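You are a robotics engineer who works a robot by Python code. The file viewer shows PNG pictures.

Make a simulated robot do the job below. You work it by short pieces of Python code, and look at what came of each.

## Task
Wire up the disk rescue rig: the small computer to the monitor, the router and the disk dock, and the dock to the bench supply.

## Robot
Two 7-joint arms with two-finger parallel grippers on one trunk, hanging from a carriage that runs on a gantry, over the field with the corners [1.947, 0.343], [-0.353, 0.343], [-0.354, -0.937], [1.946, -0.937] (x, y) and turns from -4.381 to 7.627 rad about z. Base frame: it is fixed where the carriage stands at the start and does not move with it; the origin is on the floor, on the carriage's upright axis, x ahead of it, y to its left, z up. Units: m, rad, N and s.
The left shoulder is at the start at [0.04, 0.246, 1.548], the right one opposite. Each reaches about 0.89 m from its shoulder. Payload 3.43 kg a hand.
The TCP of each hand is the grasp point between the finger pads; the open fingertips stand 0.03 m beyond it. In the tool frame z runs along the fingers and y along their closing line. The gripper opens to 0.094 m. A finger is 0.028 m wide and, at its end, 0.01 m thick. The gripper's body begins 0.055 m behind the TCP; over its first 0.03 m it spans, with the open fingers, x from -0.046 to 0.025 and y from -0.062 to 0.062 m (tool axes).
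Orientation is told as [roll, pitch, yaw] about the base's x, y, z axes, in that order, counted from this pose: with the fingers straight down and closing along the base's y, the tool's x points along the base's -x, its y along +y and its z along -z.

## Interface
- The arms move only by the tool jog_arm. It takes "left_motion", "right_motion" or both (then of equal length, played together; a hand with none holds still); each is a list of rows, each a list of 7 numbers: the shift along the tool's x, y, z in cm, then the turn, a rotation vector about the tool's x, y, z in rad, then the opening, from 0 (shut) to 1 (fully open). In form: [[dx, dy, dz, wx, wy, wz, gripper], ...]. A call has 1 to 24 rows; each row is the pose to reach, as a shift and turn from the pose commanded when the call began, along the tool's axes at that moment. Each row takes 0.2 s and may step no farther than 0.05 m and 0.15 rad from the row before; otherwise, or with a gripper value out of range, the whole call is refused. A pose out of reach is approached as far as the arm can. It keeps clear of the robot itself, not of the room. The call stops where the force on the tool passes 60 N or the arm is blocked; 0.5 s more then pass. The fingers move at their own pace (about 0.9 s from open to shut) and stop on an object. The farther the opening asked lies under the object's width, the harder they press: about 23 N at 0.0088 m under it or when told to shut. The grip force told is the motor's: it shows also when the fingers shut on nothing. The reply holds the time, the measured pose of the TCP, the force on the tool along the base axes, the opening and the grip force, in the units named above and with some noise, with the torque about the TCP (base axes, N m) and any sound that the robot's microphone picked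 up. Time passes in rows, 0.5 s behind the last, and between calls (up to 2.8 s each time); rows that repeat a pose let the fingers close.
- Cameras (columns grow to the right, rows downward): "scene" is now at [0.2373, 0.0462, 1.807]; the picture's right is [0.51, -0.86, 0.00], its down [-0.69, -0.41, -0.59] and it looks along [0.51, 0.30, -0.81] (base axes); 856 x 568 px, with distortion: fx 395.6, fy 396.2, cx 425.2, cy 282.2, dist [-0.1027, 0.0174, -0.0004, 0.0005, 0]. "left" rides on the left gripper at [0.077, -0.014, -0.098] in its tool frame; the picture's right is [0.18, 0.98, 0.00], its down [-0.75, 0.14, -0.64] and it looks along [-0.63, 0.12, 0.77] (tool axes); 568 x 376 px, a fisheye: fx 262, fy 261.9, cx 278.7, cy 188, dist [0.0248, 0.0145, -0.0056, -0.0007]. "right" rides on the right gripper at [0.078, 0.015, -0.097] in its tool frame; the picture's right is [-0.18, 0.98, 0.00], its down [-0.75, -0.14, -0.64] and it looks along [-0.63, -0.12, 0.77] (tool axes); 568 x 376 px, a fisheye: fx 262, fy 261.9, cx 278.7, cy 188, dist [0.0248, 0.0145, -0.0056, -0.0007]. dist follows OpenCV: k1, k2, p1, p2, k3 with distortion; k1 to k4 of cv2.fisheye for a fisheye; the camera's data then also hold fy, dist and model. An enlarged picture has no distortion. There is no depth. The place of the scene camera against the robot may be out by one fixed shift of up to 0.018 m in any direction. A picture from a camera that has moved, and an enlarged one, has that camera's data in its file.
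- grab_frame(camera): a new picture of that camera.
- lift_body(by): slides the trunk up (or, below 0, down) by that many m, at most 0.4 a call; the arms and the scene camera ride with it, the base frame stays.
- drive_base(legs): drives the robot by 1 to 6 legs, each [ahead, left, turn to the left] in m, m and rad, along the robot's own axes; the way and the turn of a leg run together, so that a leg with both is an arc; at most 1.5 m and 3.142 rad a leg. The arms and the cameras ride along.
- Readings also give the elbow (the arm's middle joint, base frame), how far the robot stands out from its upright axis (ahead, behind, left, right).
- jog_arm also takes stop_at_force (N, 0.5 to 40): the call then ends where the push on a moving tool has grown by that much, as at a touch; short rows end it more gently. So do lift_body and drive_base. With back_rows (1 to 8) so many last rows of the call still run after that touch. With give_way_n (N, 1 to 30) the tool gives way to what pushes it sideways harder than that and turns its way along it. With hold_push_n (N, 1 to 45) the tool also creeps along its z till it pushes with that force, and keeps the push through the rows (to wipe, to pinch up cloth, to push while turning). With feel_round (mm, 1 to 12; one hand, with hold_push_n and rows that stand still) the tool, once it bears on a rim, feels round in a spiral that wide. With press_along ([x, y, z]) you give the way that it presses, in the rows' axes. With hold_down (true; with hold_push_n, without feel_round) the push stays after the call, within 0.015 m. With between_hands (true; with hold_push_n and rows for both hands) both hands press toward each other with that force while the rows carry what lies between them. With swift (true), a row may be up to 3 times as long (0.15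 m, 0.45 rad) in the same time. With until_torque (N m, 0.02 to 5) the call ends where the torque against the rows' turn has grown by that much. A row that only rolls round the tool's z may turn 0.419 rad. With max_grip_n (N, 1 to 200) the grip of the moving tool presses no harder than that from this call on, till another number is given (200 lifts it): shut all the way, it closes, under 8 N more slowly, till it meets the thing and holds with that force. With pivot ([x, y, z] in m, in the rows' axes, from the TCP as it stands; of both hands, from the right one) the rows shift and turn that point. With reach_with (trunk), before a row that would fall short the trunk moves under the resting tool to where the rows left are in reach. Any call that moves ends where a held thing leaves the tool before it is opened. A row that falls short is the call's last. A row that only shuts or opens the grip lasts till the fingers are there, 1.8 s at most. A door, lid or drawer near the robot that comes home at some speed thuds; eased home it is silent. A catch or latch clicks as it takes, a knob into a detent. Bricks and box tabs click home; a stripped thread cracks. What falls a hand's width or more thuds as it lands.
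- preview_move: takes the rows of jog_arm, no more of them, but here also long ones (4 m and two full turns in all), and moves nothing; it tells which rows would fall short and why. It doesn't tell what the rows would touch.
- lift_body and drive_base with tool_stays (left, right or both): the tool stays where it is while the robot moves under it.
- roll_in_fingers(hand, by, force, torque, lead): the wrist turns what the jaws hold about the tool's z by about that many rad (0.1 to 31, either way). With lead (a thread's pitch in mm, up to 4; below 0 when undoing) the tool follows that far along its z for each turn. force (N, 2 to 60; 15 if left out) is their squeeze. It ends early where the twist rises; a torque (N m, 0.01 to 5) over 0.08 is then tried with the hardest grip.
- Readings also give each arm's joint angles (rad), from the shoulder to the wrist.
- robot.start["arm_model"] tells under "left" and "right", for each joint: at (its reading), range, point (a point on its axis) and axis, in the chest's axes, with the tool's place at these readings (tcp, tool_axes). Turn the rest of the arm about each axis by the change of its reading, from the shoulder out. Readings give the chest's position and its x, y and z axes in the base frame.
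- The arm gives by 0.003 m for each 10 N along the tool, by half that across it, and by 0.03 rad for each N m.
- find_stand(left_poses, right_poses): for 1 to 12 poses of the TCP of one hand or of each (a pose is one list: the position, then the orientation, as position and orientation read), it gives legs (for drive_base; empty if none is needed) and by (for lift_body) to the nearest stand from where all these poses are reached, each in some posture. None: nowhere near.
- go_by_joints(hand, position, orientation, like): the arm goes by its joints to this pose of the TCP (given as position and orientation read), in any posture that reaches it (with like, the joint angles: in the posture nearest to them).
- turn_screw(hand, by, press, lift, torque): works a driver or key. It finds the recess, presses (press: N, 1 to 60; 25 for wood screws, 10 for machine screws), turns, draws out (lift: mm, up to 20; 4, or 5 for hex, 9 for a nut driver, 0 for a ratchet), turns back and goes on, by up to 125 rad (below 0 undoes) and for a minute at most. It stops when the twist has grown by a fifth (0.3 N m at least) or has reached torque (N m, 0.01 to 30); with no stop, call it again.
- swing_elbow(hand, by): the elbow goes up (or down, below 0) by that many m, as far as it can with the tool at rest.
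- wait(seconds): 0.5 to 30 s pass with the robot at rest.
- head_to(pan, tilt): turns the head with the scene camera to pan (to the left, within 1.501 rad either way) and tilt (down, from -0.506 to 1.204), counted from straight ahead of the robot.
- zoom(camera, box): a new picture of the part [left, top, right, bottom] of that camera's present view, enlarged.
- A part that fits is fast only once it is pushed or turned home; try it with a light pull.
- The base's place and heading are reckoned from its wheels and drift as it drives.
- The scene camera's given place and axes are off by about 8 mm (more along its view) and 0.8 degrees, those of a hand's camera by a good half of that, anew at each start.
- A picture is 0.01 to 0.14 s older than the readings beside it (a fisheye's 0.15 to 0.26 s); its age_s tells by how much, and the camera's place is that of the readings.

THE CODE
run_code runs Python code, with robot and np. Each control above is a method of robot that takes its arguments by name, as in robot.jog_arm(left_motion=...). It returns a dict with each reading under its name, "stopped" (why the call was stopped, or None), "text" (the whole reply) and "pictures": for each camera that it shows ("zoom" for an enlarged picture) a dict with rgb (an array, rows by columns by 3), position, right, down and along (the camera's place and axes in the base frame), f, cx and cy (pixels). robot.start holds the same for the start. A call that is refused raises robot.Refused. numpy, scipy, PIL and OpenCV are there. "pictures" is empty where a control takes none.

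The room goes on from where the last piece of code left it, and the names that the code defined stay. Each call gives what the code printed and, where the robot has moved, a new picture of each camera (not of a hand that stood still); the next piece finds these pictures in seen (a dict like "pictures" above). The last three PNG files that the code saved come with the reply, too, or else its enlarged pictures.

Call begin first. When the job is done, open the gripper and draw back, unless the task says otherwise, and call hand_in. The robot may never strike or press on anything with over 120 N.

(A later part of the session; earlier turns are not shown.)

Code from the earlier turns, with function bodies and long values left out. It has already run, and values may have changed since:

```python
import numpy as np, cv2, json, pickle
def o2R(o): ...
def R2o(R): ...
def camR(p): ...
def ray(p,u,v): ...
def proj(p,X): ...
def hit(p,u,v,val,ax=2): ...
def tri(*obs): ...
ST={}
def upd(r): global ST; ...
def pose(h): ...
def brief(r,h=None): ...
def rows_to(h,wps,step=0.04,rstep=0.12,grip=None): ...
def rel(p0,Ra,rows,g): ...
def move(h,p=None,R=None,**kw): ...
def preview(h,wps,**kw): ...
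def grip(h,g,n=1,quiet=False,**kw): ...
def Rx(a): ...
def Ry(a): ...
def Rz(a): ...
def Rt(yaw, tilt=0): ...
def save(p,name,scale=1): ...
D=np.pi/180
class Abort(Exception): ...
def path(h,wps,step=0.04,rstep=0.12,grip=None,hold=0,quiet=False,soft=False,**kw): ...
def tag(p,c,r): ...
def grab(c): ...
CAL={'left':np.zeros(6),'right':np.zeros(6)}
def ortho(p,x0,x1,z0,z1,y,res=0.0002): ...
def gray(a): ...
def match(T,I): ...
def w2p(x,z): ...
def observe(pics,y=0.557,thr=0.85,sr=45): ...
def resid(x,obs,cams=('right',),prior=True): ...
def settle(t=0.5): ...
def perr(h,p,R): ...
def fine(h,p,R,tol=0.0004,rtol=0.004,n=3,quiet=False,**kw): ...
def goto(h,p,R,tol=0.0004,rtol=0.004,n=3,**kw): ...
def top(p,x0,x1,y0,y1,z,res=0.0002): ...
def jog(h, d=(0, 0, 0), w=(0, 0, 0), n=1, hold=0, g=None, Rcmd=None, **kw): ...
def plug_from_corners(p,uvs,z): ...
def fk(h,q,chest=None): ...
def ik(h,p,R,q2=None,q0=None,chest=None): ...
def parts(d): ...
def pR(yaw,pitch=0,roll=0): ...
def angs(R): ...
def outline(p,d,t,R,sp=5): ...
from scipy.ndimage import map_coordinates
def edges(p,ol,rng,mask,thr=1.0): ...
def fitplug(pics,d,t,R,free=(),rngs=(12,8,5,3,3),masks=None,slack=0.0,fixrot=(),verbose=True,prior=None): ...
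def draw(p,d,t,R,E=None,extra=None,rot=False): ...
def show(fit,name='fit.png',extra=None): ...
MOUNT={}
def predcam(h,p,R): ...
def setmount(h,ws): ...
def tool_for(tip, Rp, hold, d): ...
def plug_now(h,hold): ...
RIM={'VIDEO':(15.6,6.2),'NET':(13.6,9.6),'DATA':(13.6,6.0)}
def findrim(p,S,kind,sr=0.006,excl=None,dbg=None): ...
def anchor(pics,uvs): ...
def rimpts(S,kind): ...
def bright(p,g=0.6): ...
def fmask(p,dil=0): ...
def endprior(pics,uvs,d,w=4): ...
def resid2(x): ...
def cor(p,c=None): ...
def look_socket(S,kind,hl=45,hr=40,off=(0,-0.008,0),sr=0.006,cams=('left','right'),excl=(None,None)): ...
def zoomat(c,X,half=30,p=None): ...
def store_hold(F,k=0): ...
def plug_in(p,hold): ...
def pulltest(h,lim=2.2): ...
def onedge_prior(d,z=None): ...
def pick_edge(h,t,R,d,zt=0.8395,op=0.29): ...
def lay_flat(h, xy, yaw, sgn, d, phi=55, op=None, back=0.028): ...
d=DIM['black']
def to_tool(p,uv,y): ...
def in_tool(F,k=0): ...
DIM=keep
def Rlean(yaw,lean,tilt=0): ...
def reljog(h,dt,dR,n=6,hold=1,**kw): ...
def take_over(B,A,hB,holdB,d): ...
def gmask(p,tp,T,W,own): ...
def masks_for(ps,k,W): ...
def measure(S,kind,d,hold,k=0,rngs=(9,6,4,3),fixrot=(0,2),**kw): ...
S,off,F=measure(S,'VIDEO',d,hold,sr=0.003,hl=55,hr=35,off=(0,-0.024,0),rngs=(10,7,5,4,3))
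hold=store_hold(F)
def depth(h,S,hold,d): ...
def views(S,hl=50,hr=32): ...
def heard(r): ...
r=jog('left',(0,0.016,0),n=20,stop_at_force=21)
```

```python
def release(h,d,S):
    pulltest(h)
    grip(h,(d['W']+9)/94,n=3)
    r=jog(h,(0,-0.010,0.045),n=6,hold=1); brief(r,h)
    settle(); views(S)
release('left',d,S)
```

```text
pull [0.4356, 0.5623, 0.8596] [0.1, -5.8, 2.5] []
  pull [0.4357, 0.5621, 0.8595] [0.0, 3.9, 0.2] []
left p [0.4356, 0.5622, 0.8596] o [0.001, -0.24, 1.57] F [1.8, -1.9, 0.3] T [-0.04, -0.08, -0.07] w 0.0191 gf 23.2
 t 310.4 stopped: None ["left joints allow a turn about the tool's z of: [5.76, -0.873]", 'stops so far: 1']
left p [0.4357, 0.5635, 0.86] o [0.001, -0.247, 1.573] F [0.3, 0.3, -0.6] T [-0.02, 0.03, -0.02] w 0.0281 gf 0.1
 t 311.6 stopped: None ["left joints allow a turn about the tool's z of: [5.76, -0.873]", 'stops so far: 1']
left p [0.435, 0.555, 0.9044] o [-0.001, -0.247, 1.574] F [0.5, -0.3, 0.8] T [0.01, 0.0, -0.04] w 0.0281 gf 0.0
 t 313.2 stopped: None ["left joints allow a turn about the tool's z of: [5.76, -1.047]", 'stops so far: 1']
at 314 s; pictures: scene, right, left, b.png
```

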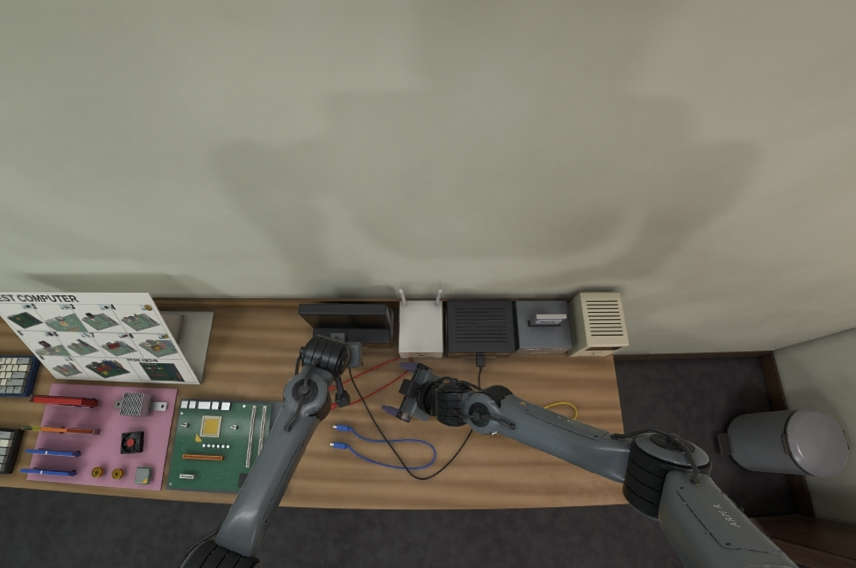

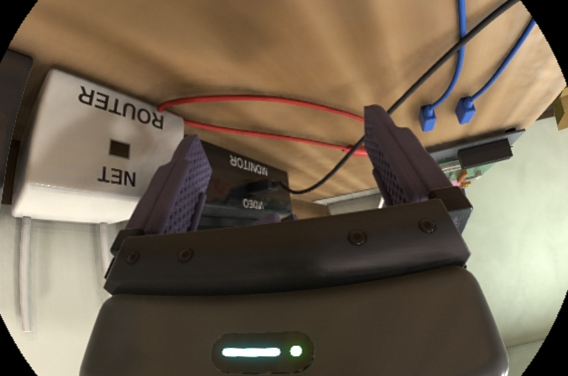

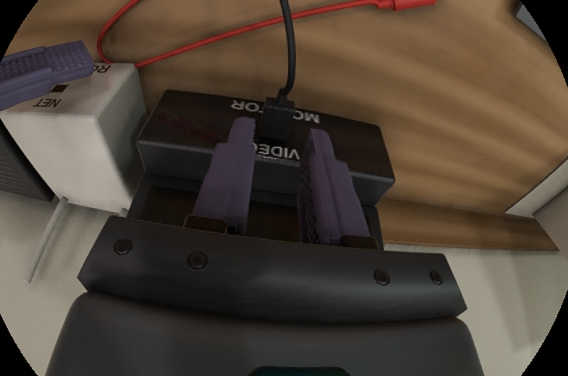

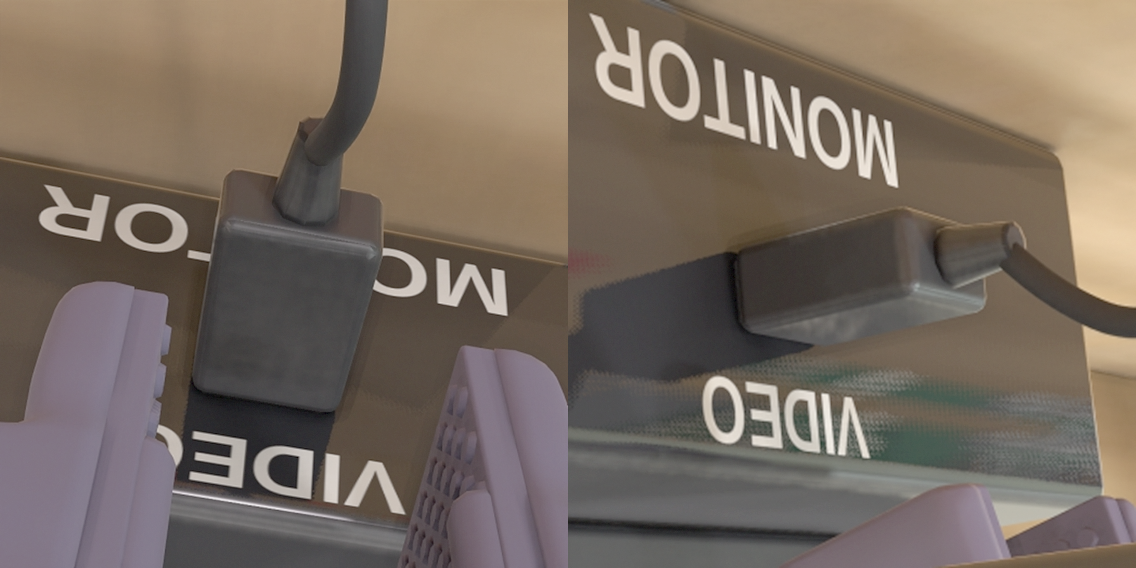

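```python
path('left',[([0.435,0.52,0.95],None),([0.42,0.43,0.97],Rt(80*D,10*D))],grip=1.0)
path('right',[([0.62,0.45,0.94],Rt(150*D,25*D)),([0.70,0.42,0.96],Rt(170*D,5*D))])
r=upd(robot.drive_base(legs=[[0.0,-0.11,0]])); brief(r); print(ST['chest position'],ST['robot x, y, heading'])
move('right',[0.77,0.40,0.89],Rt(188*D,0))
move('left',[0.66,0.40,0.90],Rt(20*D,25*D)); settle()
Y=np.array([0.777,0.402,0.808])
zr=cor(zoomat('right',Y,half=75)); zl=cor(zoomat('left',Y,half=50)); save(np.hstack([bright(zl,0.8),bright(zr,0.8)]),'b.png')
```

```text
left p [0.4188, 0.431, 0.9702] o [-0.001, -0.176, 1.394] F [-0.4, 0.3, 0.2] T [0.04, -0.01, 0.0] w 0.0934 gf 0.0
 t 315.2 stopped: None ["left joints allow a turn about the tool's z of: [5.585, -1.571]", 'stops so far: 1']
right p [0.7001, 0.42, 0.9618] o [0.001, -0.09, 2.967] F [0.2, -0.3, 0.2] T [0.02, -0.01, 0.01] w 0.094 gf 0.1
 t 317.3 stopped: None ["right joints allow a turn about the tool's z of: [5.061, -4.712]", 'stops so far: 1']
left p [0.5274, 0.4301, 0.9704] o [0.0, -0.174, 1.396] F [0.3, -0.4, 0.6] T [0.0, 0.04, 0.05] w 0.0934 gf 0.2
right p [0.8081, 0.419, 0.96] o [0.002, -0.089, 2.969] F [-0.6, 0.6, 0.4] T [-0.01, 0.04, 0.03] w 0.094 gf 0.1
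 t 318.6 stopped: None ['stops so far: 1']
[0.7182, 0.1485, 1.5437] [0.7243, 0.1483, 1.571]
right p [0.7706, 0.4026, 0.8866] o [-0.004, 0.0, -2.999] F [0.5, -1.0, -0.5] T [0.03, -0.01, 0.0] w 0.094 gf 0.1
 t 319.8 stopped: None ["right joints allow a turn about the tool's z of: [4.887, -4.363]", 'stops so far: 1']
left p [0.6591, 0.4005, 0.8997] o [-0.004, -0.435, 0.348] F [0.4, -0.2, 0.0] T [0.02, 0.01, 0.0] w 0.0934 gf 0.1
 t 322.1 stopped: None ["left joints allow a turn about the tool's z of: [4.363, -1.222]", 'stops so far: 1']
at 323 s; pictures: scene, right, left, b.png
```

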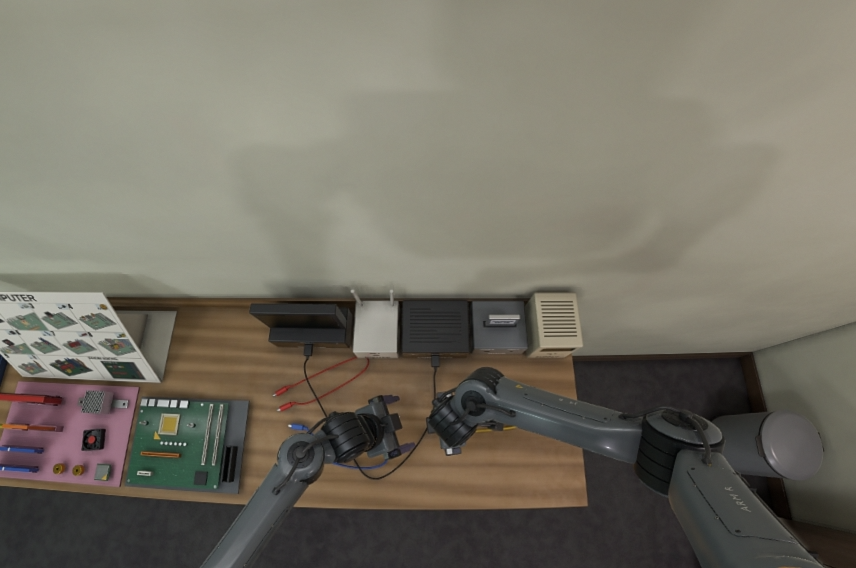

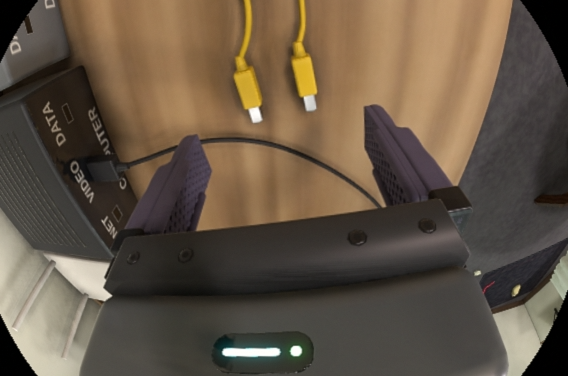

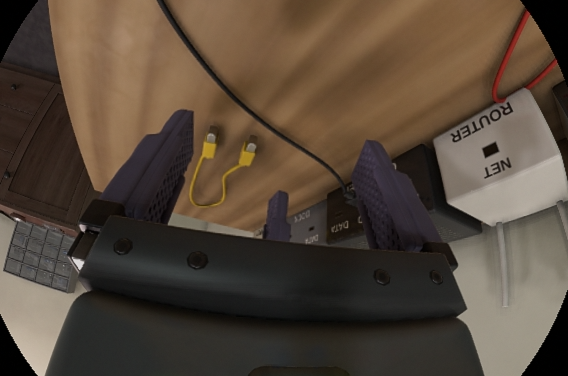

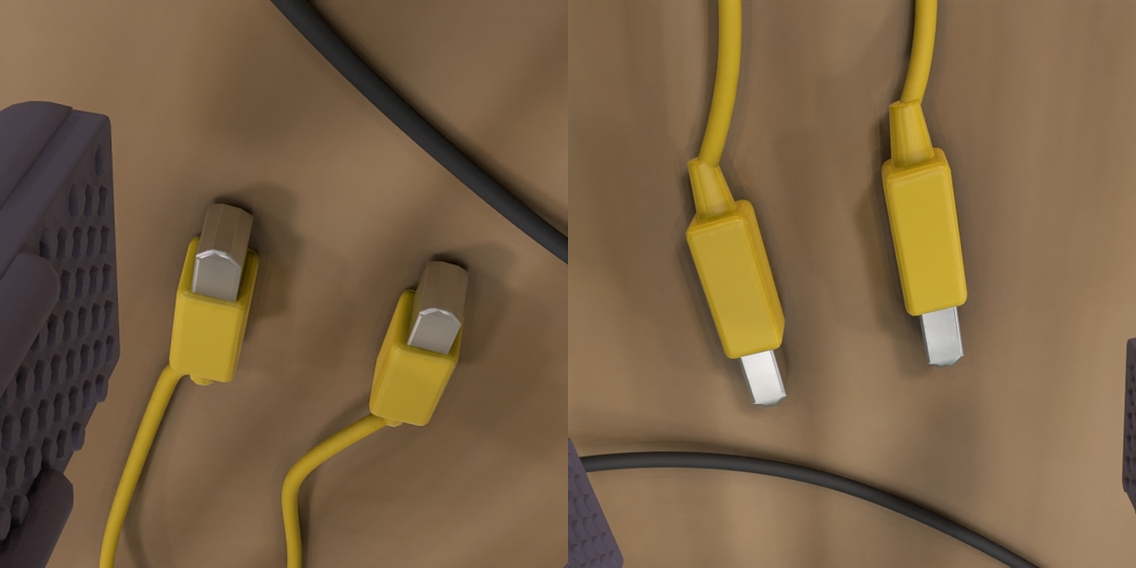

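```python
dy=dict(L=25,W=14.5,T=12,r=1.3,bw=12,bt=8,bl=12.5,ch=1.8,rl=10,r0=3.8,r1=2.5)
def init2(ps,tipuv,enduv,d,roll):
    T1,e1=tri(*[(p,*uv) for p,uv in zip(ps,tipuv)]); T2,e2=tri(*[(p,*uv) for p,uv in zip(ps,enduv)]); print(T1,e1,T2,e2)
    ax=T1-T2; yaw=np.arctan2(ax[1],ax[0]); return T1,yaw
free=('L','W','T','bl','bw','bt','rl','r0','r1')
c1,y1=init2([zl,zr],[(214,296),(936-568,313)],[(201,378),(915-568,170)],dy,90*D)
Fy1=fitplug([zl,zr],dy,[c1[0],c1[1],0.8073],pR(y1,0,-90*D),rngs=(15,12,8,5,3,3),slack=0.0005,free=free); show(Fy1,'f1.png')
c2,y2=init2([zl,zr],[(428,349),(755-568,353)],[(394,420),(718-568,225)],dy,90*D)
Fy2=fitplug([zl,zr],dy,[c2[0],c2[1],0.8073],pR(y2,0,-90*D),rngs=(15,12,8,5,3,3),slack=0.0005,free=free); show(Fy2,'f2.png')
```

```text
[0.7794 0.3848 0.8124] [0.0011, 0.0011] [0.8071 0.3899 0.8137] [0.0013, 0.0013]
fit t [0.7804 0.3847 0.8066] yaw/pitch/roll [-169.4   -0.3  -90.1] n [89, 121] med|e| 0.40 {'L': np.float64(27.26), 'W': np.float64(14.14), 'T': np.float64(12.87), 'bl': np.float64(12.29), 'bw': np.float64(15.09), 'bt': np.float64(7.78), 'rl': np.float64(9.84), 'r0': np.float64(4.35), 'r1': np.float64(2.78)} [[0.2, -1.1, 0.1], [-0.2, 1.1, -0.1]]
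[0.7722 0.4242 0.8121] [0.0012, 0.0012] [0.799  0.4284 0.8134] [0.0012, 0.0012]
fit t [0.7724 0.4242 0.8056] yaw/pitch/roll [-169.6   -2.1  -88.9] n [82, 107] med|e| 0.39 {'L': np.float64(27.43), 'W': np.float64(14.23), 'T': np.float64(12.61), 'bl': np.float64(13.85), 'bw': np.float64(9.63), 'bt': np.float64(7.39), 'rl': np.float64(9.04), 'r0': np.float64(4.29), 'r1': np.float64(2.85)} [[0.2, -1.0, -0.2], [-0.2, 1.0, 0.2]]
at 323 s; pictures: f1.png, f2.png
```

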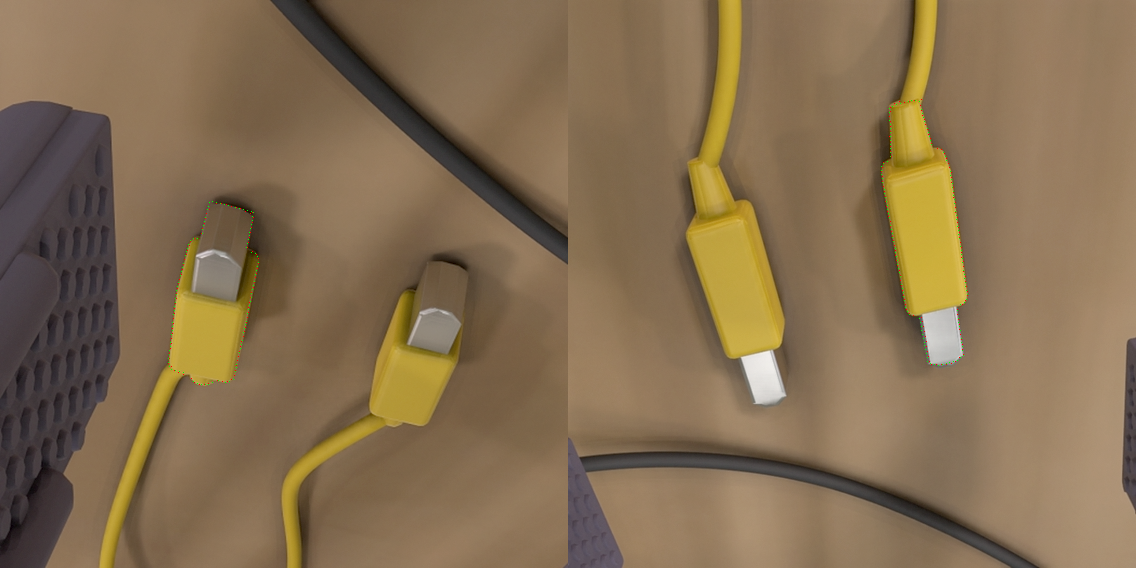

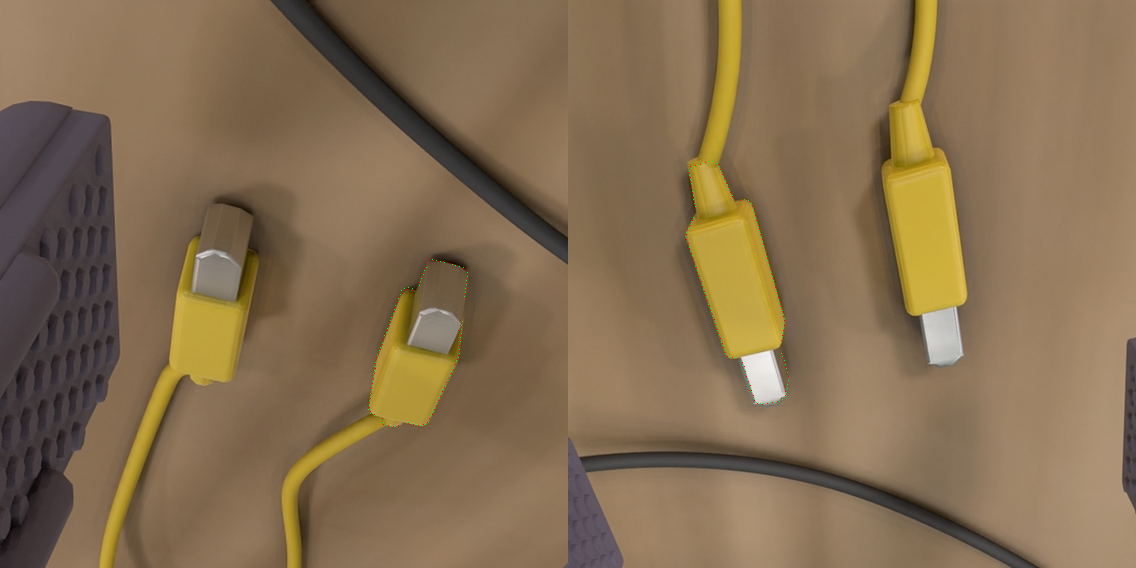

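```python
DIM['yellow']=dict(L=27.3,W=14.3,T=12.8,r=1.3,bw=11.7,bt=7.8,bl=13,ch=1.8,rl=10,r0=4.3,r1=2.8); d=DIM['yellow']
def above_blade(A,t,R,d,zt,op,gap=0.0172):
    yaw=np.arctan2(R[1,0],R[0,0]); g=t+gap*np.array([np.cos(yaw),np.sin(yaw),0])
    goto(A,[g[0],g[1],0.862],Rt(yaw),grip=op,n=1,hold=2)
    goto(A,[g[0],g[1],zt+0.003],Rt(yaw),n=1,step=0.008)
    z=cor(zoomat(A,t-R[:,0]*0.012,half=62))
    F=fitplug([z],d,t,R,rngs=(25,18,12,8,5,3),fixrot=(0,2),prior=lambda t_,R_: np.array([(t_[2]-0.8-d['W']/2000)*1500])); show(F)
    hA=store_hold(F); print('in tool',hA[0],angs(Rt(0)@hA[1])); return hA
def close_blade(A,hA,d,zt,gap=0.0168):
    dz=(zt-0.8-d['W']/2000)
    r=reljog(A,np.array([hA[0][0]-gap,hA[0][1],0.003]),np.eye(3),n=3,stop_at_force=3); brief(r,A)
    r=grip(A,0.0,n=2)
    if abs(r[A+'_width']-d['bt']/1000+0.0007)>0.0015: raise Abort('width')
    r=jog(A,(0,0,0.05),n=5,hold=1); brief(r,A)
    return (np.array([gap,0,dz]),Rt(0).T@pR(0,0,np.sign(angs(Rt(0)@hA[1])[2])*90*D))
move('left',[0.58,0.41,0.92],Rt(45*D,20*D))
hA=above_blade('right',Fy1[0],Fy1[1],d,0.8335,0.25)
```

```text
left p [0.5789, 0.4082, 0.9201] o [-0.002, -0.351, 0.793] F [0.6, 0.7, 0.5] T [0.0, 0.01, -0.01] w 0.0934 gf 0.0
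 t 323.8 stopped: None ["left joints allow a turn about the tool's z of: [4.538, -1.047]", 'stops so far: 1']
right p [0.7631, 0.3804, 0.8634] o [0.002, 0.005, -2.957] F [0.0, -0.2, 0.1] T [-0.03, -0.02, 0.02] w 0.0233 gf 0.2
 t 326.4 stopped: None ['stops so far: 1']
right p [0.7637, 0.3818, 0.8364] o [0.003, -0.005, -2.959] F [0.1, 0.5, -0.5] T [-0.01, 0.03, 0.0] w 0.0233 gf 0.1
 t 329.2 stopped: None ['stops so far: 1']
fit t [0.7814 0.3839 0.8074] yaw/pitch/roll [-169.5   -0.3  -90.1] n [191] med|e| 0.41 {} 
in tool [0.0179 0.0008 0.0289] [  0.0318  -0.7395 -90.1787]
at 329 s; pictures: scene, right, left, fit.png
```

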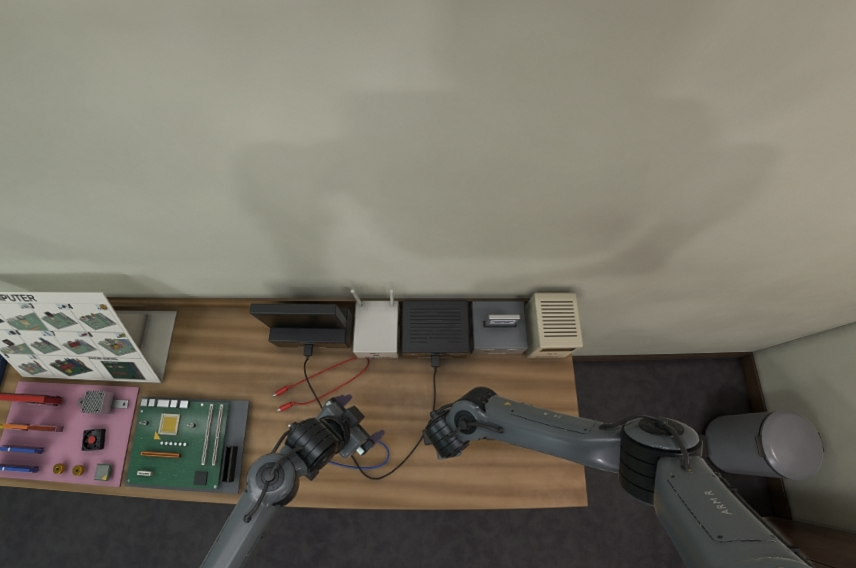

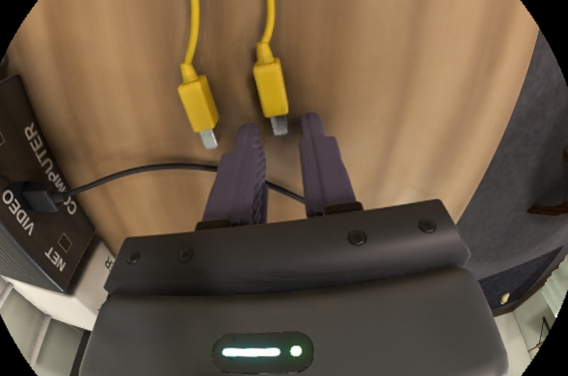

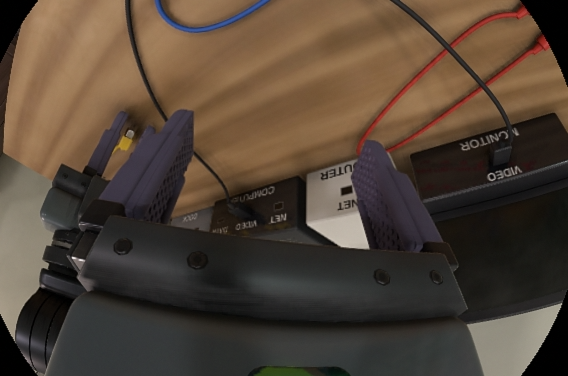

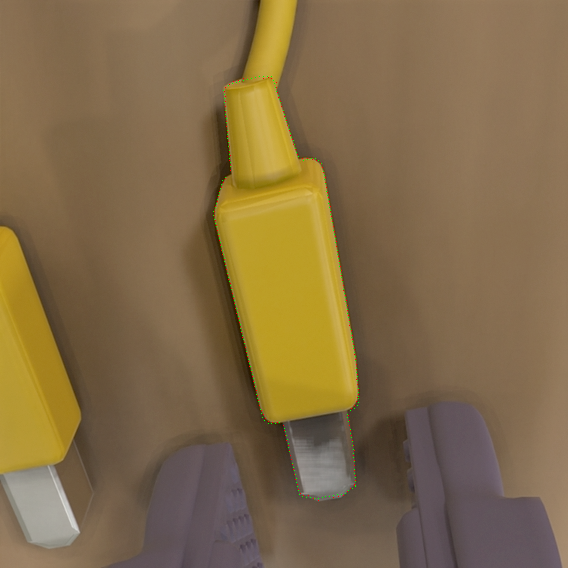

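```python
hA=close_blade('right',hA,d,0.8335)
def setup_handover(A,B,hA,P,holdB,d,lean=45,via=None,yaw=90*D):
    sg=1 if A=='right' else -1
    RA=Rlean(yaw,sg*lean*D); pA=np.array(P)-RA@hA[0]
    R=RA@hA[1]
    if R[2,2]<0: R=R@Rx(np.pi); hA=(hA[0],hA[1]@Rx(np.pi))
    RB=R@holdB[1].T; pB=np.array(P)-RB@holdB[0]
    move(B,pB-RB[:,2]*0.11,RB,step=0.03,rstep=0.1,grip=(d['W']+15)/94)
    path(A,(via or [])+[(pA,RA)],step=0.02,rstep=0.08,hold=1); settle()
    move(B,pB-RB[:,2]*0.03,RB,step=0.02,hold=1); settle()
    t,R=plug_now(A,hA); c=t-R[:,0]*0.014
    zb=cor(zoomat(B,c,half=50)); za_=cor(zoomat(A,c,half=58))
    t,R=plug_in(za_,hA)
    F=fitplug([zb,za_],d,t,R,rngs=(18,12,8,5,3),slack=0.0007); show(F)
    hB=store_hold(F,0); print('in B',hB[0],angs(Rt(0)@hB[1])); h2=store_hold(F,1); print('in A',h2[0],angs(Rt(0)@h2[1]))
    return hB
holdB=(np.array([-0.0205,0,0.023]),Rt(0).T@pR(0,-14*D))
hB=setup_handover('right','left',hA,[0.71,0.44,0.89],holdB,d,via=[([0.745,0.42,0.90],Rt(130*D)),([0.73,0.45,0.905],Rlean(95*D,15*D))])
```

```text
right p [0.7643, 0.3796, 0.8348] o [0.003, -0.005, -2.959] F [0.6, 0.1, 0.2] T [0.03, -0.03, 0.0] w 0.0233 gf 0.1
 t 330.3 stopped: None ["right joints allow a turn about the tool's z of: [4.189, -4.189]", 'stops so far: 1']
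right p [0.7643, 0.3796, 0.8347] o [0.003, -0.005, -2.959] F [0.3, -0.1, 0.8] T [-0.01, 0.0, 0.0] w 0.007 gf 22.6
 t 331.5 stopped: None ["right joints allow a turn about the tool's z of: [4.189, -4.189]", 'stops so far: 1']
right p [0.7645, 0.3818, 0.8855] o [0.003, -0.005, -2.959] F [0.3, -0.3, -0.8] T [-0.01, 0.01, -0.02] w 0.007 gf 23.7
 t 333.0 stopped: None ["right joints allow a turn about the tool's z of: [4.887, -4.363]", 'stops so far: 1']
left p [0.6236, 0.3877, 0.9778] o [-0.796, -0.176, 1.741] F [0.6, 0.1, 1.3] T [0.01, -0.03, 0.02] w 0.0292 gf 0.0
 t 335.7 stopped: None ["left joints allow a turn about the tool's z of: [4.538, -0.698]", 'stops so far: 1']
right p [0.728, 0.4546, 0.9087] o [0.788, -0.01, 1.573] F [-0.3, -0.1, -0.7] T [0.0, -0.02, 0.01] w 0.007 gf 23.4
 t 343.0 stopped: None ["right joints allow a turn about the tool's z of: [2.094, -5.585]", 'stops so far: 1']
left p [0.6785, 0.4075, 0.9256] o [-0.803, -0.177, 1.749] F [0.3, -0.1, -0.3] T [0.01, 0.01, -0.04] w 0.0292 gf 0.1
 t 344.9 stopped: None ["left joints allow a turn about the tool's z of: [5.236, -0.175]", 'stops so far: 1']
fit t [0.7077 0.4377 0.8898] yaw/pitch/roll [ 90.7  -0.2 -45.4] n [129, 169] med|e| 0.49 {} [[0.5, 0.5, -0.1], [-0.5, -0.5, 0.1]]
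in B [-0.0175  0.0042  0.0502] [  0.6873 -13.925   -0.2992]
in A [0.0166 0.0006 0.0264] [ -0.0116  -0.9879 -90.54  ]
at 345 s; pictures: scene, right, left, fit.png
```

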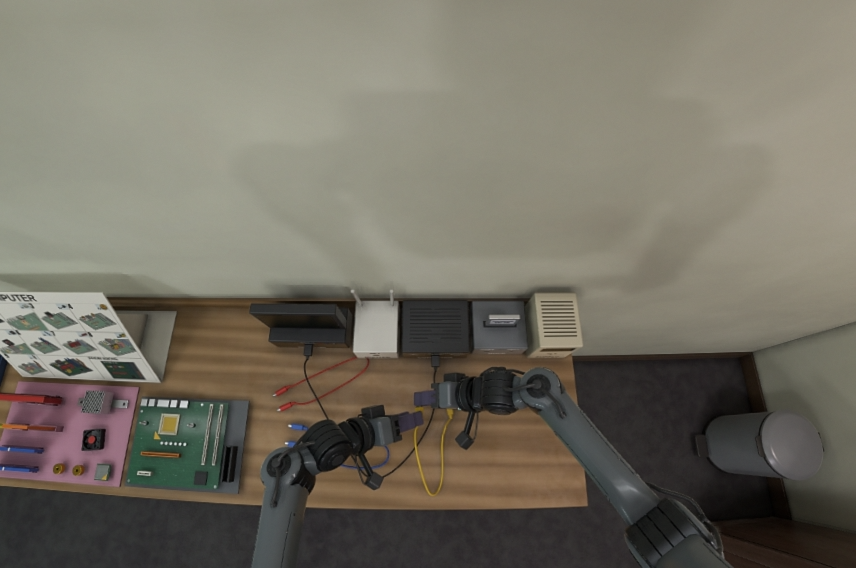

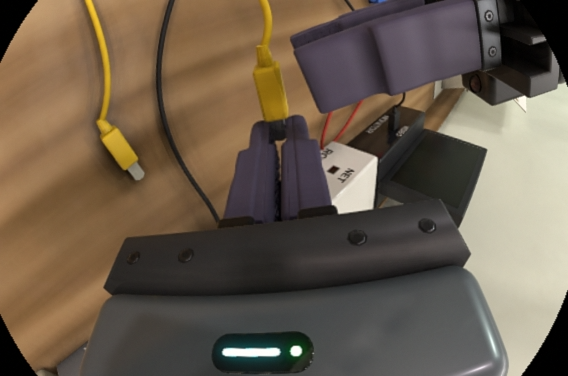

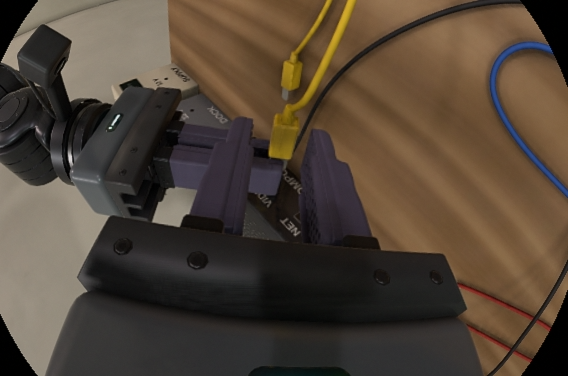

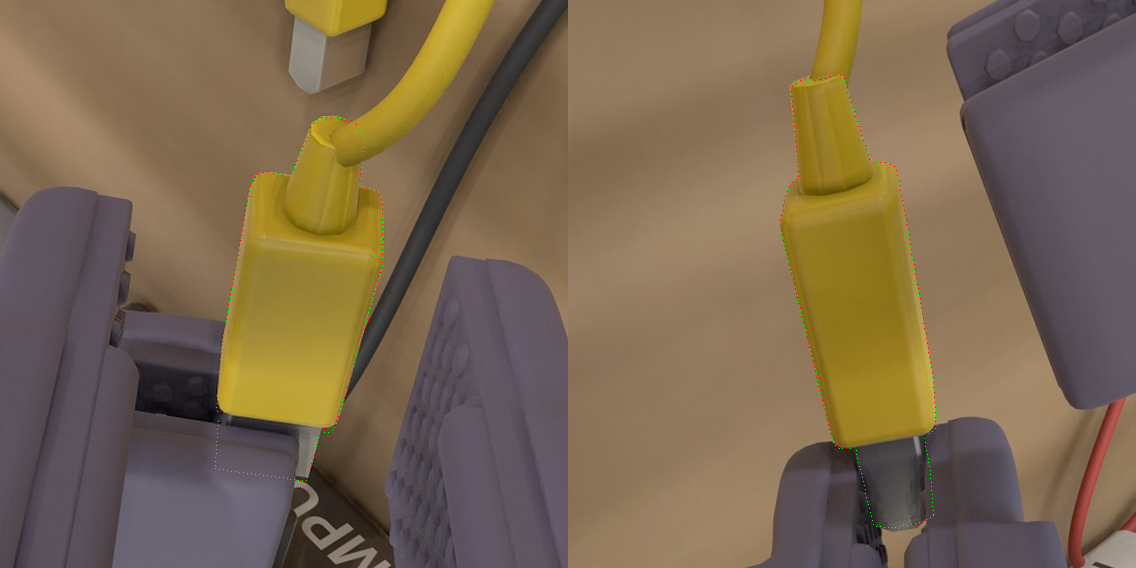

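```python
def let_go(A,d):
    r=grip(A,(d['bt']+14)/94,n=3); RA=pose(A)[1]
    r=jog(A,-RA[:,2]*0.06+[0,0.008,0],n=6,hold=1); brief(r)
take_over('left','right',hB,holdB,d)
let_go('right',d)
SR=np.array([0.602,0.561,0.840])
p,Rr=tool_for(SR-[0,0.035,0],pR(90*D),holdB,d)
path('left',[([0.64,0.45,0.89],Rr),(p,Rr)],step=0.02,rstep=0.08,hold=1); fine('left',p,Rr,n=1)
path('right',[([0.78,0.45,0.92],Rt(130*D,30*D)),([0.725,0.46,0.885],Rt(155*D,33*D))],grip=1.0,hold=1); settle()
S,ps=look_socket(SR,'NET',hl=62,hr=52,off=(0,-0.038,0),sr=0.007)
t,R=plug_in(ps[0],holdB)
F=fitplug(ps,d,t,R,rngs=(14,10,8,5,3,3),fixrot=(0,2),masks=masks_for(ps,0,d['W']/1000)); show(F,extra=rimpts(S,'NET'))
hold=store_hold(F); print(hold[0],angs(Rt(0)@hold[1])); print((F[0]+F[1][:,0]*d['bl']/1000-S)*1000)
```

```text
left p [0.6947, 0.4136, 0.9029] o [-0.811, -0.164, 1.758] F [-0.1, -0.8, 0.6] T [0.02, -0.02, 0.04] w 0.0292 gf 0.0
 t 347.4 stopped: None ["left joints allow a turn about the tool's z of: [5.411, 0.0]", 'stops so far: 1']
left p [0.6947, 0.4135, 0.9032] o [-0.811, -0.164, 1.758] F [0.8, 0.0, 0.2] T [0.01, -0.04, -0.03] w 0.014 gf 23.1
 t 348.9 stopped: None ["left joints allow a turn about the tool's z of: [5.411, 0.0]", 'stops so far: 1']
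right p [0.728, 0.4547, 0.9085] o [0.788, -0.01, 1.573] F [-1.0, -0.1, -0.6] T [0.03, 0.01, -0.03] w 0.007 gf 22.5
 t 348.9 stopped: None ["left joints allow a turn about the tool's z of: [5.411, 0.0]", 'stops so far: 1']
right p [0.728, 0.4547, 0.9085] o [0.788, -0.01, 1.573] F [0.4, 0.6, -0.3] T [0.01, -0.01, 0.01] w 0.0221 gf 0.0
 t 350.1 stopped: None ["right joints allow a turn about the tool's z of: [2.094, -5.585]", 'stops so far: 1']
left p [0.6947, 0.4136, 0.903] o [-0.811, -0.164, 1.758] F [0.3, 0.1, -0.4] T [0.01, 0.0, 0.0] w 0.014 gf 22.5
right p [0.7719, 0.4624, 0.9493] o [0.785, -0.008, 1.572] F [0.6, 0.4, 0.4] T [0.03, 0.03, 0.0] w 0.0221 gf 0.0
 t 351.7 stopped: None ["right joints allow a turn about the tool's z of: [1.92, -5.411]", 'stops so far: 1']
left p [0.5998, 0.4875, 0.8573] o [-0.004, -0.241, 1.571] F [-0.5, 0.9, 1.5] T [0.03, 0.02, 0.01] w 0.014 gf 22.7
 t 354.8 stopped: None ["left joints allow a turn about the tool's z of: [5.76, -0.698]", 'stops so far: 1']
left p [0.6034, 0.4872, 0.8564] o [0.003, -0.248, 1.57] F [-0.3, -0.5, -0.6] T [-0.05, 0.0, 0.02] w 0.014 gf 22.7
 t 356.5 stopped: None ['stops so far: 1']
right p [0.7207, 0.4628, 0.886] o [0.0, -0.568, 2.705] F [0.0, -0.6, 0.7] T [0.01, 0.0, 0.02] w 0.0939 gf 0.0
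 t 359.8 stopped: None ["right joints allow a turn about the tool's z of: [2.793, -4.363]", 'stops so far: 1']
socket [0.6011 0.5643 0.8427] [0.002, 0.002] [0.11, 0.38]
fit t [0.6039 0.5115 0.8386] yaw/pitch/roll [90.   2.6  0.2] n [23, 33] med|e| 0.50 {} 
[-0.0206 -0.0003  0.0215] [ -0.0192 -11.5569  -0.004 ]
[  2.7421 -39.7528  -3.5532]
at 360 s; pictures: scene, right, left, rim.png, fit.png
```

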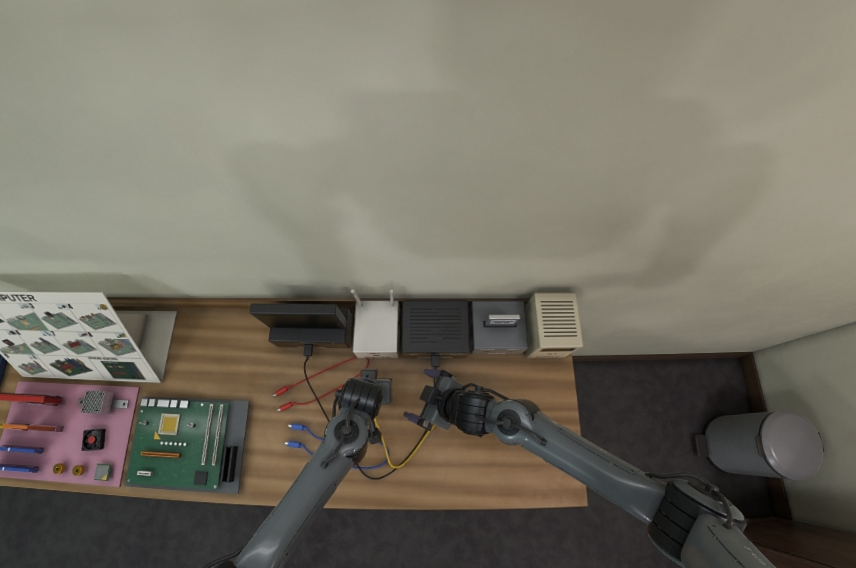

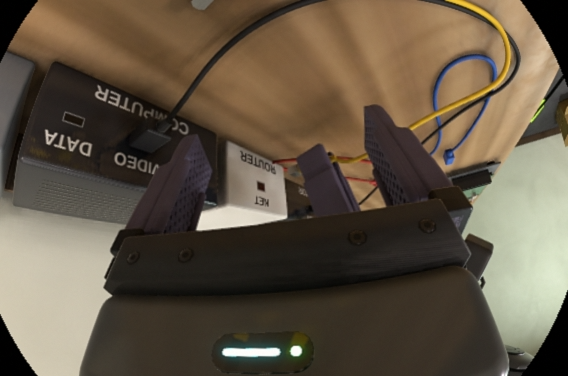

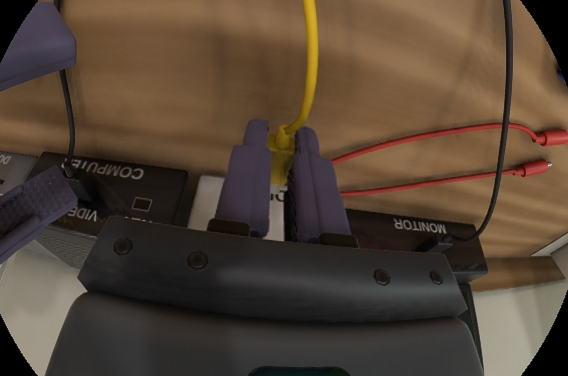

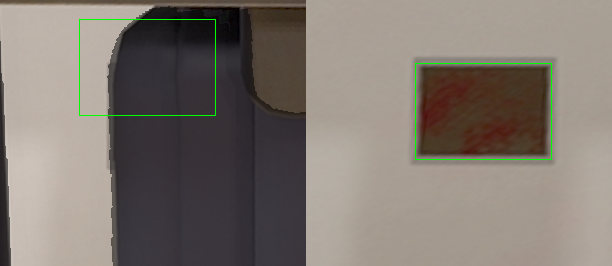

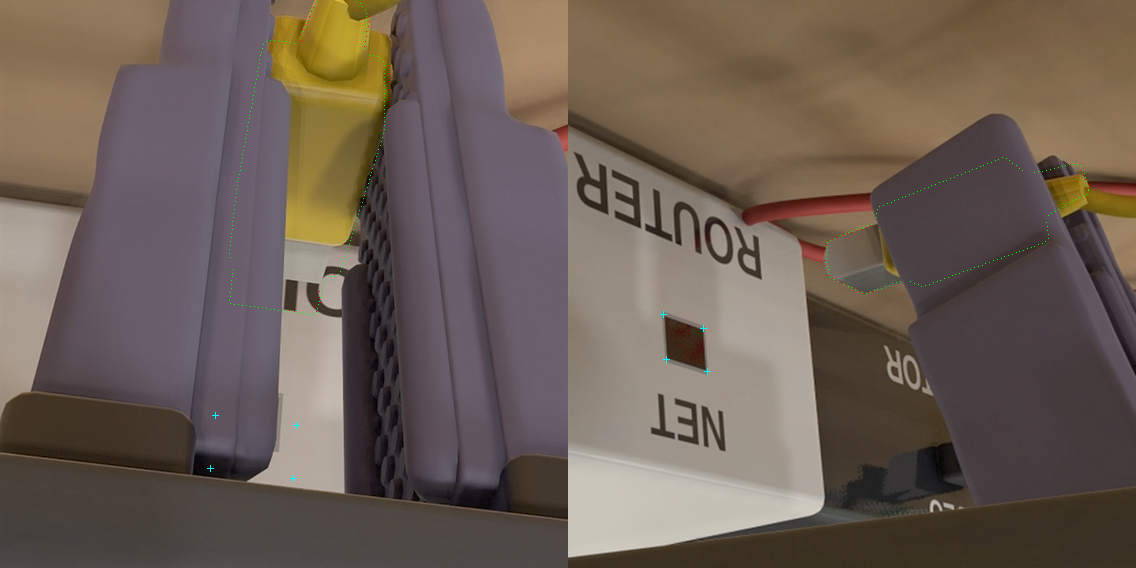

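```python
RIM['NETw']=RIM['NET']; RIM['DATAg']=RIM['DATA']
LEV={'NETw':(0.12,0.55,0.8),'NET':(0.2,0.75,0.25),'VIDEO':(0.2,0.75,0.25),'DATA':(0.2,0.75,0.25),'DATAg':(0.12,0.55,0.42)}
def findrim(p,S,kind,sr=0.006,excl=None,dbg=None):
    res=0.0001; w,h=RIM[kind]; hx=w/2000+0.0018; hz=h/2000+0.0018
    a=(S[0]-hx-sr,S[0]+hx+sr,S[2]-hz-sr,S[2]+hz+sr,S[1])
    im=ortho(p,*a,res); m=fmask(p)
    if excl is not None: m=m|excl
    M=1-(ortho(dict(p,rgb=m.astype(np.uint8)*255),*a,res)>60).astype(np.float32)
    g=cv2.cvtColor(im,cv2.COLOR_RGB2GRAY).astype(np.float32)/255
    nx,nz=int(hx/res),int(hz/res); X,Z=np.meshgrid(np.arange(-nx,nx+1)*res*1000,np.arange(-nz,nz+1)*res*1000)
    dd=np.hypot(X,Z)-w/2 if kind.startswith('V12') else np.maximum(np.abs(X)-w/2,np.abs(Z)-h/2)
    li,lr,lo=LEV[kind]; T=cv2.GaussianBlur(np.where(dd<-0.35,li,np.where(dd<0.35,lr,lo)).astype(np.float32),(0,0),1.5)
    Wt=((dd>-1.8)&(dd<1.7)).astype(np.float32)
    c=lambda A,B: cv2.matchTemplate(A,B,cv2.TM_CCORR).astype(np.float64)
    n=c(M,Wt)+1e-3; sg=c(g*M,Wt); st=c(M,T*Wt); sgg=c(g*g*M,Wt); stt=c(M,T*T*Wt); sgt=c(g*M,T*Wt)
    ncc=(sgt-sg*st/n)/np.sqrt(np.maximum(sgg-sg*sg/n,n*2e-4)*np.maximum(stt-st*st/n,1e-3))
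    s=(ncc*np.clip(n/Wt.sum()/0.15,0,1)).astype(np.float32)
    _,mx,_,(u,v)=cv2.minMaxLoc(s)
    Xs=np.array([a[0]+(u+nx)*res,S[1],a[3]-(v+nz)*res])
    if dbg is not None:
        im=np.ascontiguousarray((255*(im/255.)**0.6*(0.5+0.5*M[...,None])).astype(np.uint8))
        if kind.startswith('V12'): cv2.circle(im,(int(u+nx),int(v+nz)),int(w*5),(0,255,0),1)
        else: cv2.rectangle(im,(int(u+nx-w*5),int(v+nz-h*5)),(int(u+nx+w*5),int(v+nz+h*5)),(0,255,0),1)
        dbg.append(im)
    return proj(p,Xs)[0],mx
hold=(np.array([-0.0205,0,0.023]),Rt(0).T@pR(0,-14*D))
r=jog('left',(-0.0015,0.024,0.003),n=6,hold=1); settle()
S,off,F=measure(SR,'NETw',d,hold,sr=0.005,hl=58,hr=40,off=(0,-0.028,0),rngs=(14,10,7,5,4,3))
```

```text
socket [0.6046 0.5607 0.8423] [0.0, 0.0] [0.98, 0.97]
tip-S (held model) [ -2.11 -10.95  -0.91] angles [90.   0.2  0.3]
fit t [0.6023 0.5349 0.8427] yaw/pitch/roll [90.   6.2  0.3] n [30, 19] med|e| 0.58 {} 
tip-S (refit) [ -2.3  -12.8    1.73]
at 362 s; pictures: scene, left, rim.png, meas.png
```

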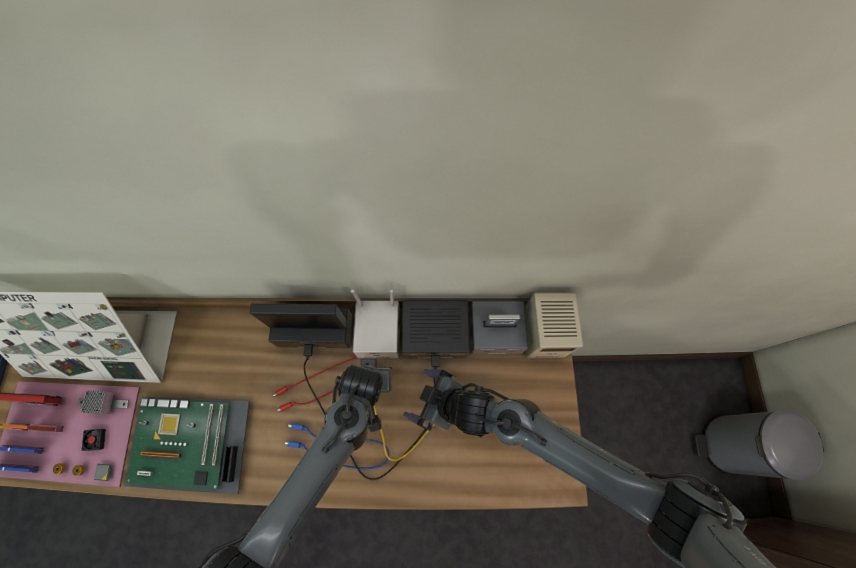

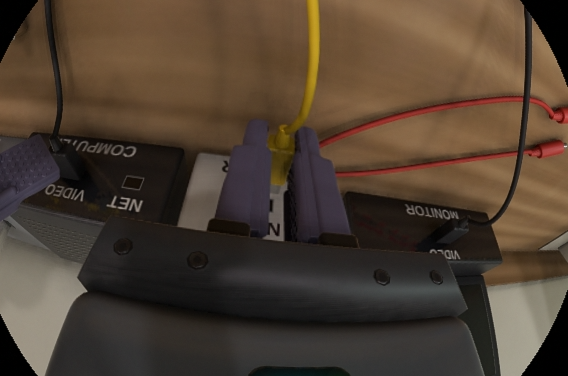

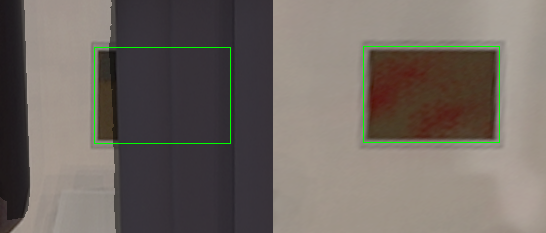

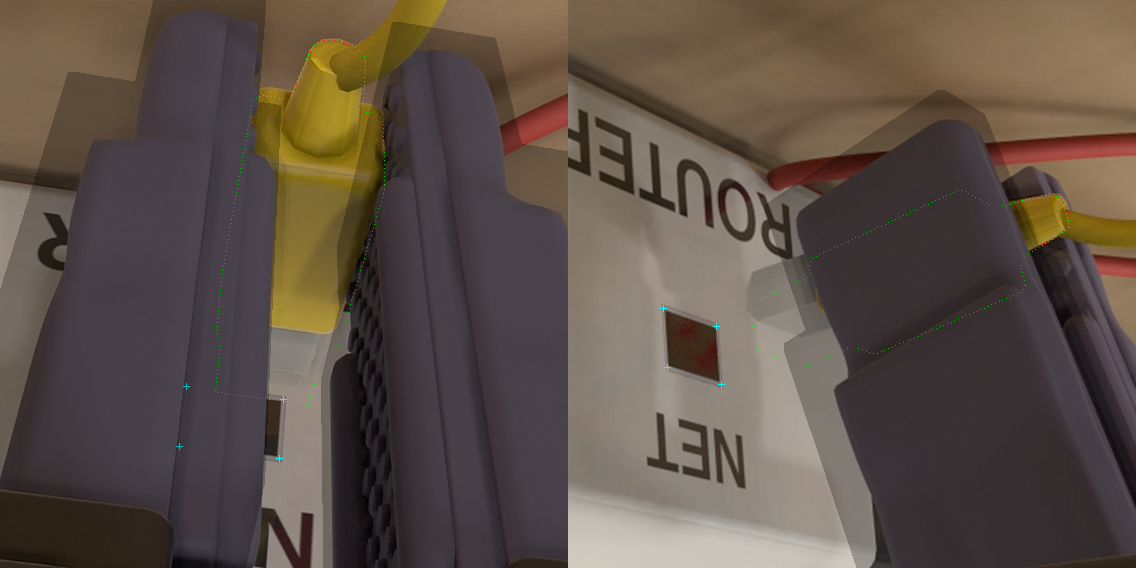

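```python
def gmask(p,tp,T,W,own):
    m=np.zeros(p['rgb'].shape[:2],np.uint8); cy=(T.T@(p['position']-tp))[1]
    for s_ in(-1,1):
        if not own and s_*cy<0: continue
        boxes=[(0.0135,W/2+0.0008,W/2+0.0095,-0.03,0.0295),(0.0145,W/2-0.0005,W/2+0.014,-0.04,0.005)]
        for hx,y0,y1,z0,z1 in boxes:
            P=np.array([[x,s_*y,z] for x in(-hx,hx) for y in(y0,y1) for z in(z0,z1)])@T.T+tp
            cv2.fillConvexPoly(m,cv2.convexHull(np.round(proj(p,P)).astype(np.int32)),1)
    return cv2.dilate(m,np.ones((7,7),np.uint8))>0
def multifit(ps,d,t,R,ms,pitches=(-6,-3,0,3),dzs=(-0.0015,0,0.0015),fixrot=(0,2)):
    best=None
    for pp in pitches:
        for dz in dzs:
            Rn=R@Ry(-pp*D); c=t-R[:,0]*0.02; tn=c+Rn[:,0]*0.02+[0,0,dz]
            F=fitplug(ps,d,tn,Rn,rngs=(9,6,4,3),fixrot=fixrot,masks=ms,verbose=False)
            sc=0
            for p,m in zip(F[3],ms):
                I=p['_lab']; ol=outline(p,d,F[0],F[1])[0]
                for k,i,j,a,uv,n in ol:
                    if not(3<uv[0]<I.shape[1]-4 and 3<uv[1]<I.shape[0]-4) or m[int(uv[1]),int(uv[0])]: continue
                    q=np.array([uv+1.5*n,uv-1.5*n]); v=np.array([map_coordinates(I[...,c_],[q[:,1],q[:,0]],order=1) for c_ in range(3)])
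                    sc+=min(np.linalg.norm(v[:,0]-v[:,1]),6)
            if best is None or sc>best[0]: best=(sc,F)
    F=best[1]; print('best',round(best[0]),F[0],np.round(angs(F[1]),1)); return F
ps=F[3]; ms=masks_for(ps,0,d['W']/1000)
t,R=plug_in(ps[0],hold)
F=multifit(ps,d,t,R,ms); show(F,extra=rimpts(S,'NET'))
hold=store_hold(F); print(hold[0],angs(Rt(0)@hold[1])); print((F[0]+F[1][:,0]*d['bl']/1000-S)*1000)
```

```text
best 565 [0.6024 0.5352 0.839 ] [90.  -0.1  0.3]
[-0.0184  0.0001  0.025 ] [ -0.0014 -14.3272   0.0003]
[ -2.2546 -12.4632  -3.3968]
at 362 s; pictures: fit.png
```

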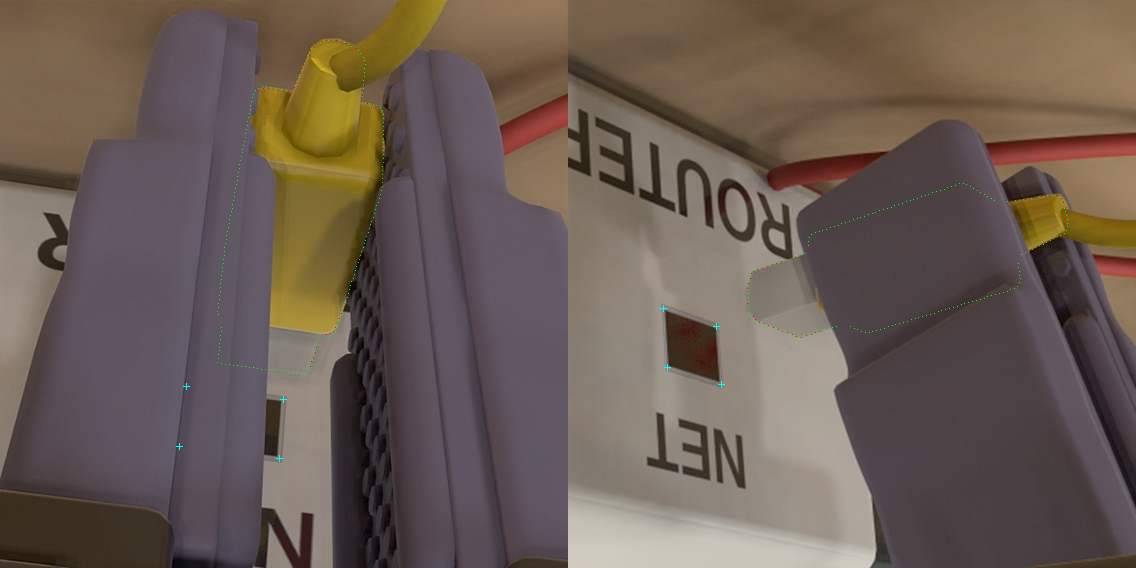

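```python
r=jog('left',(0.00225,0.003,0.0034),n=3,hold=1); settle()
S,off,F=measure(S,'NETw',d,hold,sr=0.003,hl=58,hr=40,off=(0,-0.026,0),rngs=(6,5,4,3),fixrot=(0,1,2))
```

```text
socket [0.6043 0.5612 0.8426] [0.0005, 0.0005] [0.96, 0.98]
tip-S (held model) [ -0.77 -11.23   0.79] angles [90.   0.   0.2]
fit t [0.6035 0.5373 0.8432] yaw/pitch/roll [90.   0.   0.2] n [54, 48] med|e| 0.42 {} 
tip-S (refit) [ -0.81 -10.95   0.57]
at 364 s; pictures: scene, left, rim.png, meas.png
```

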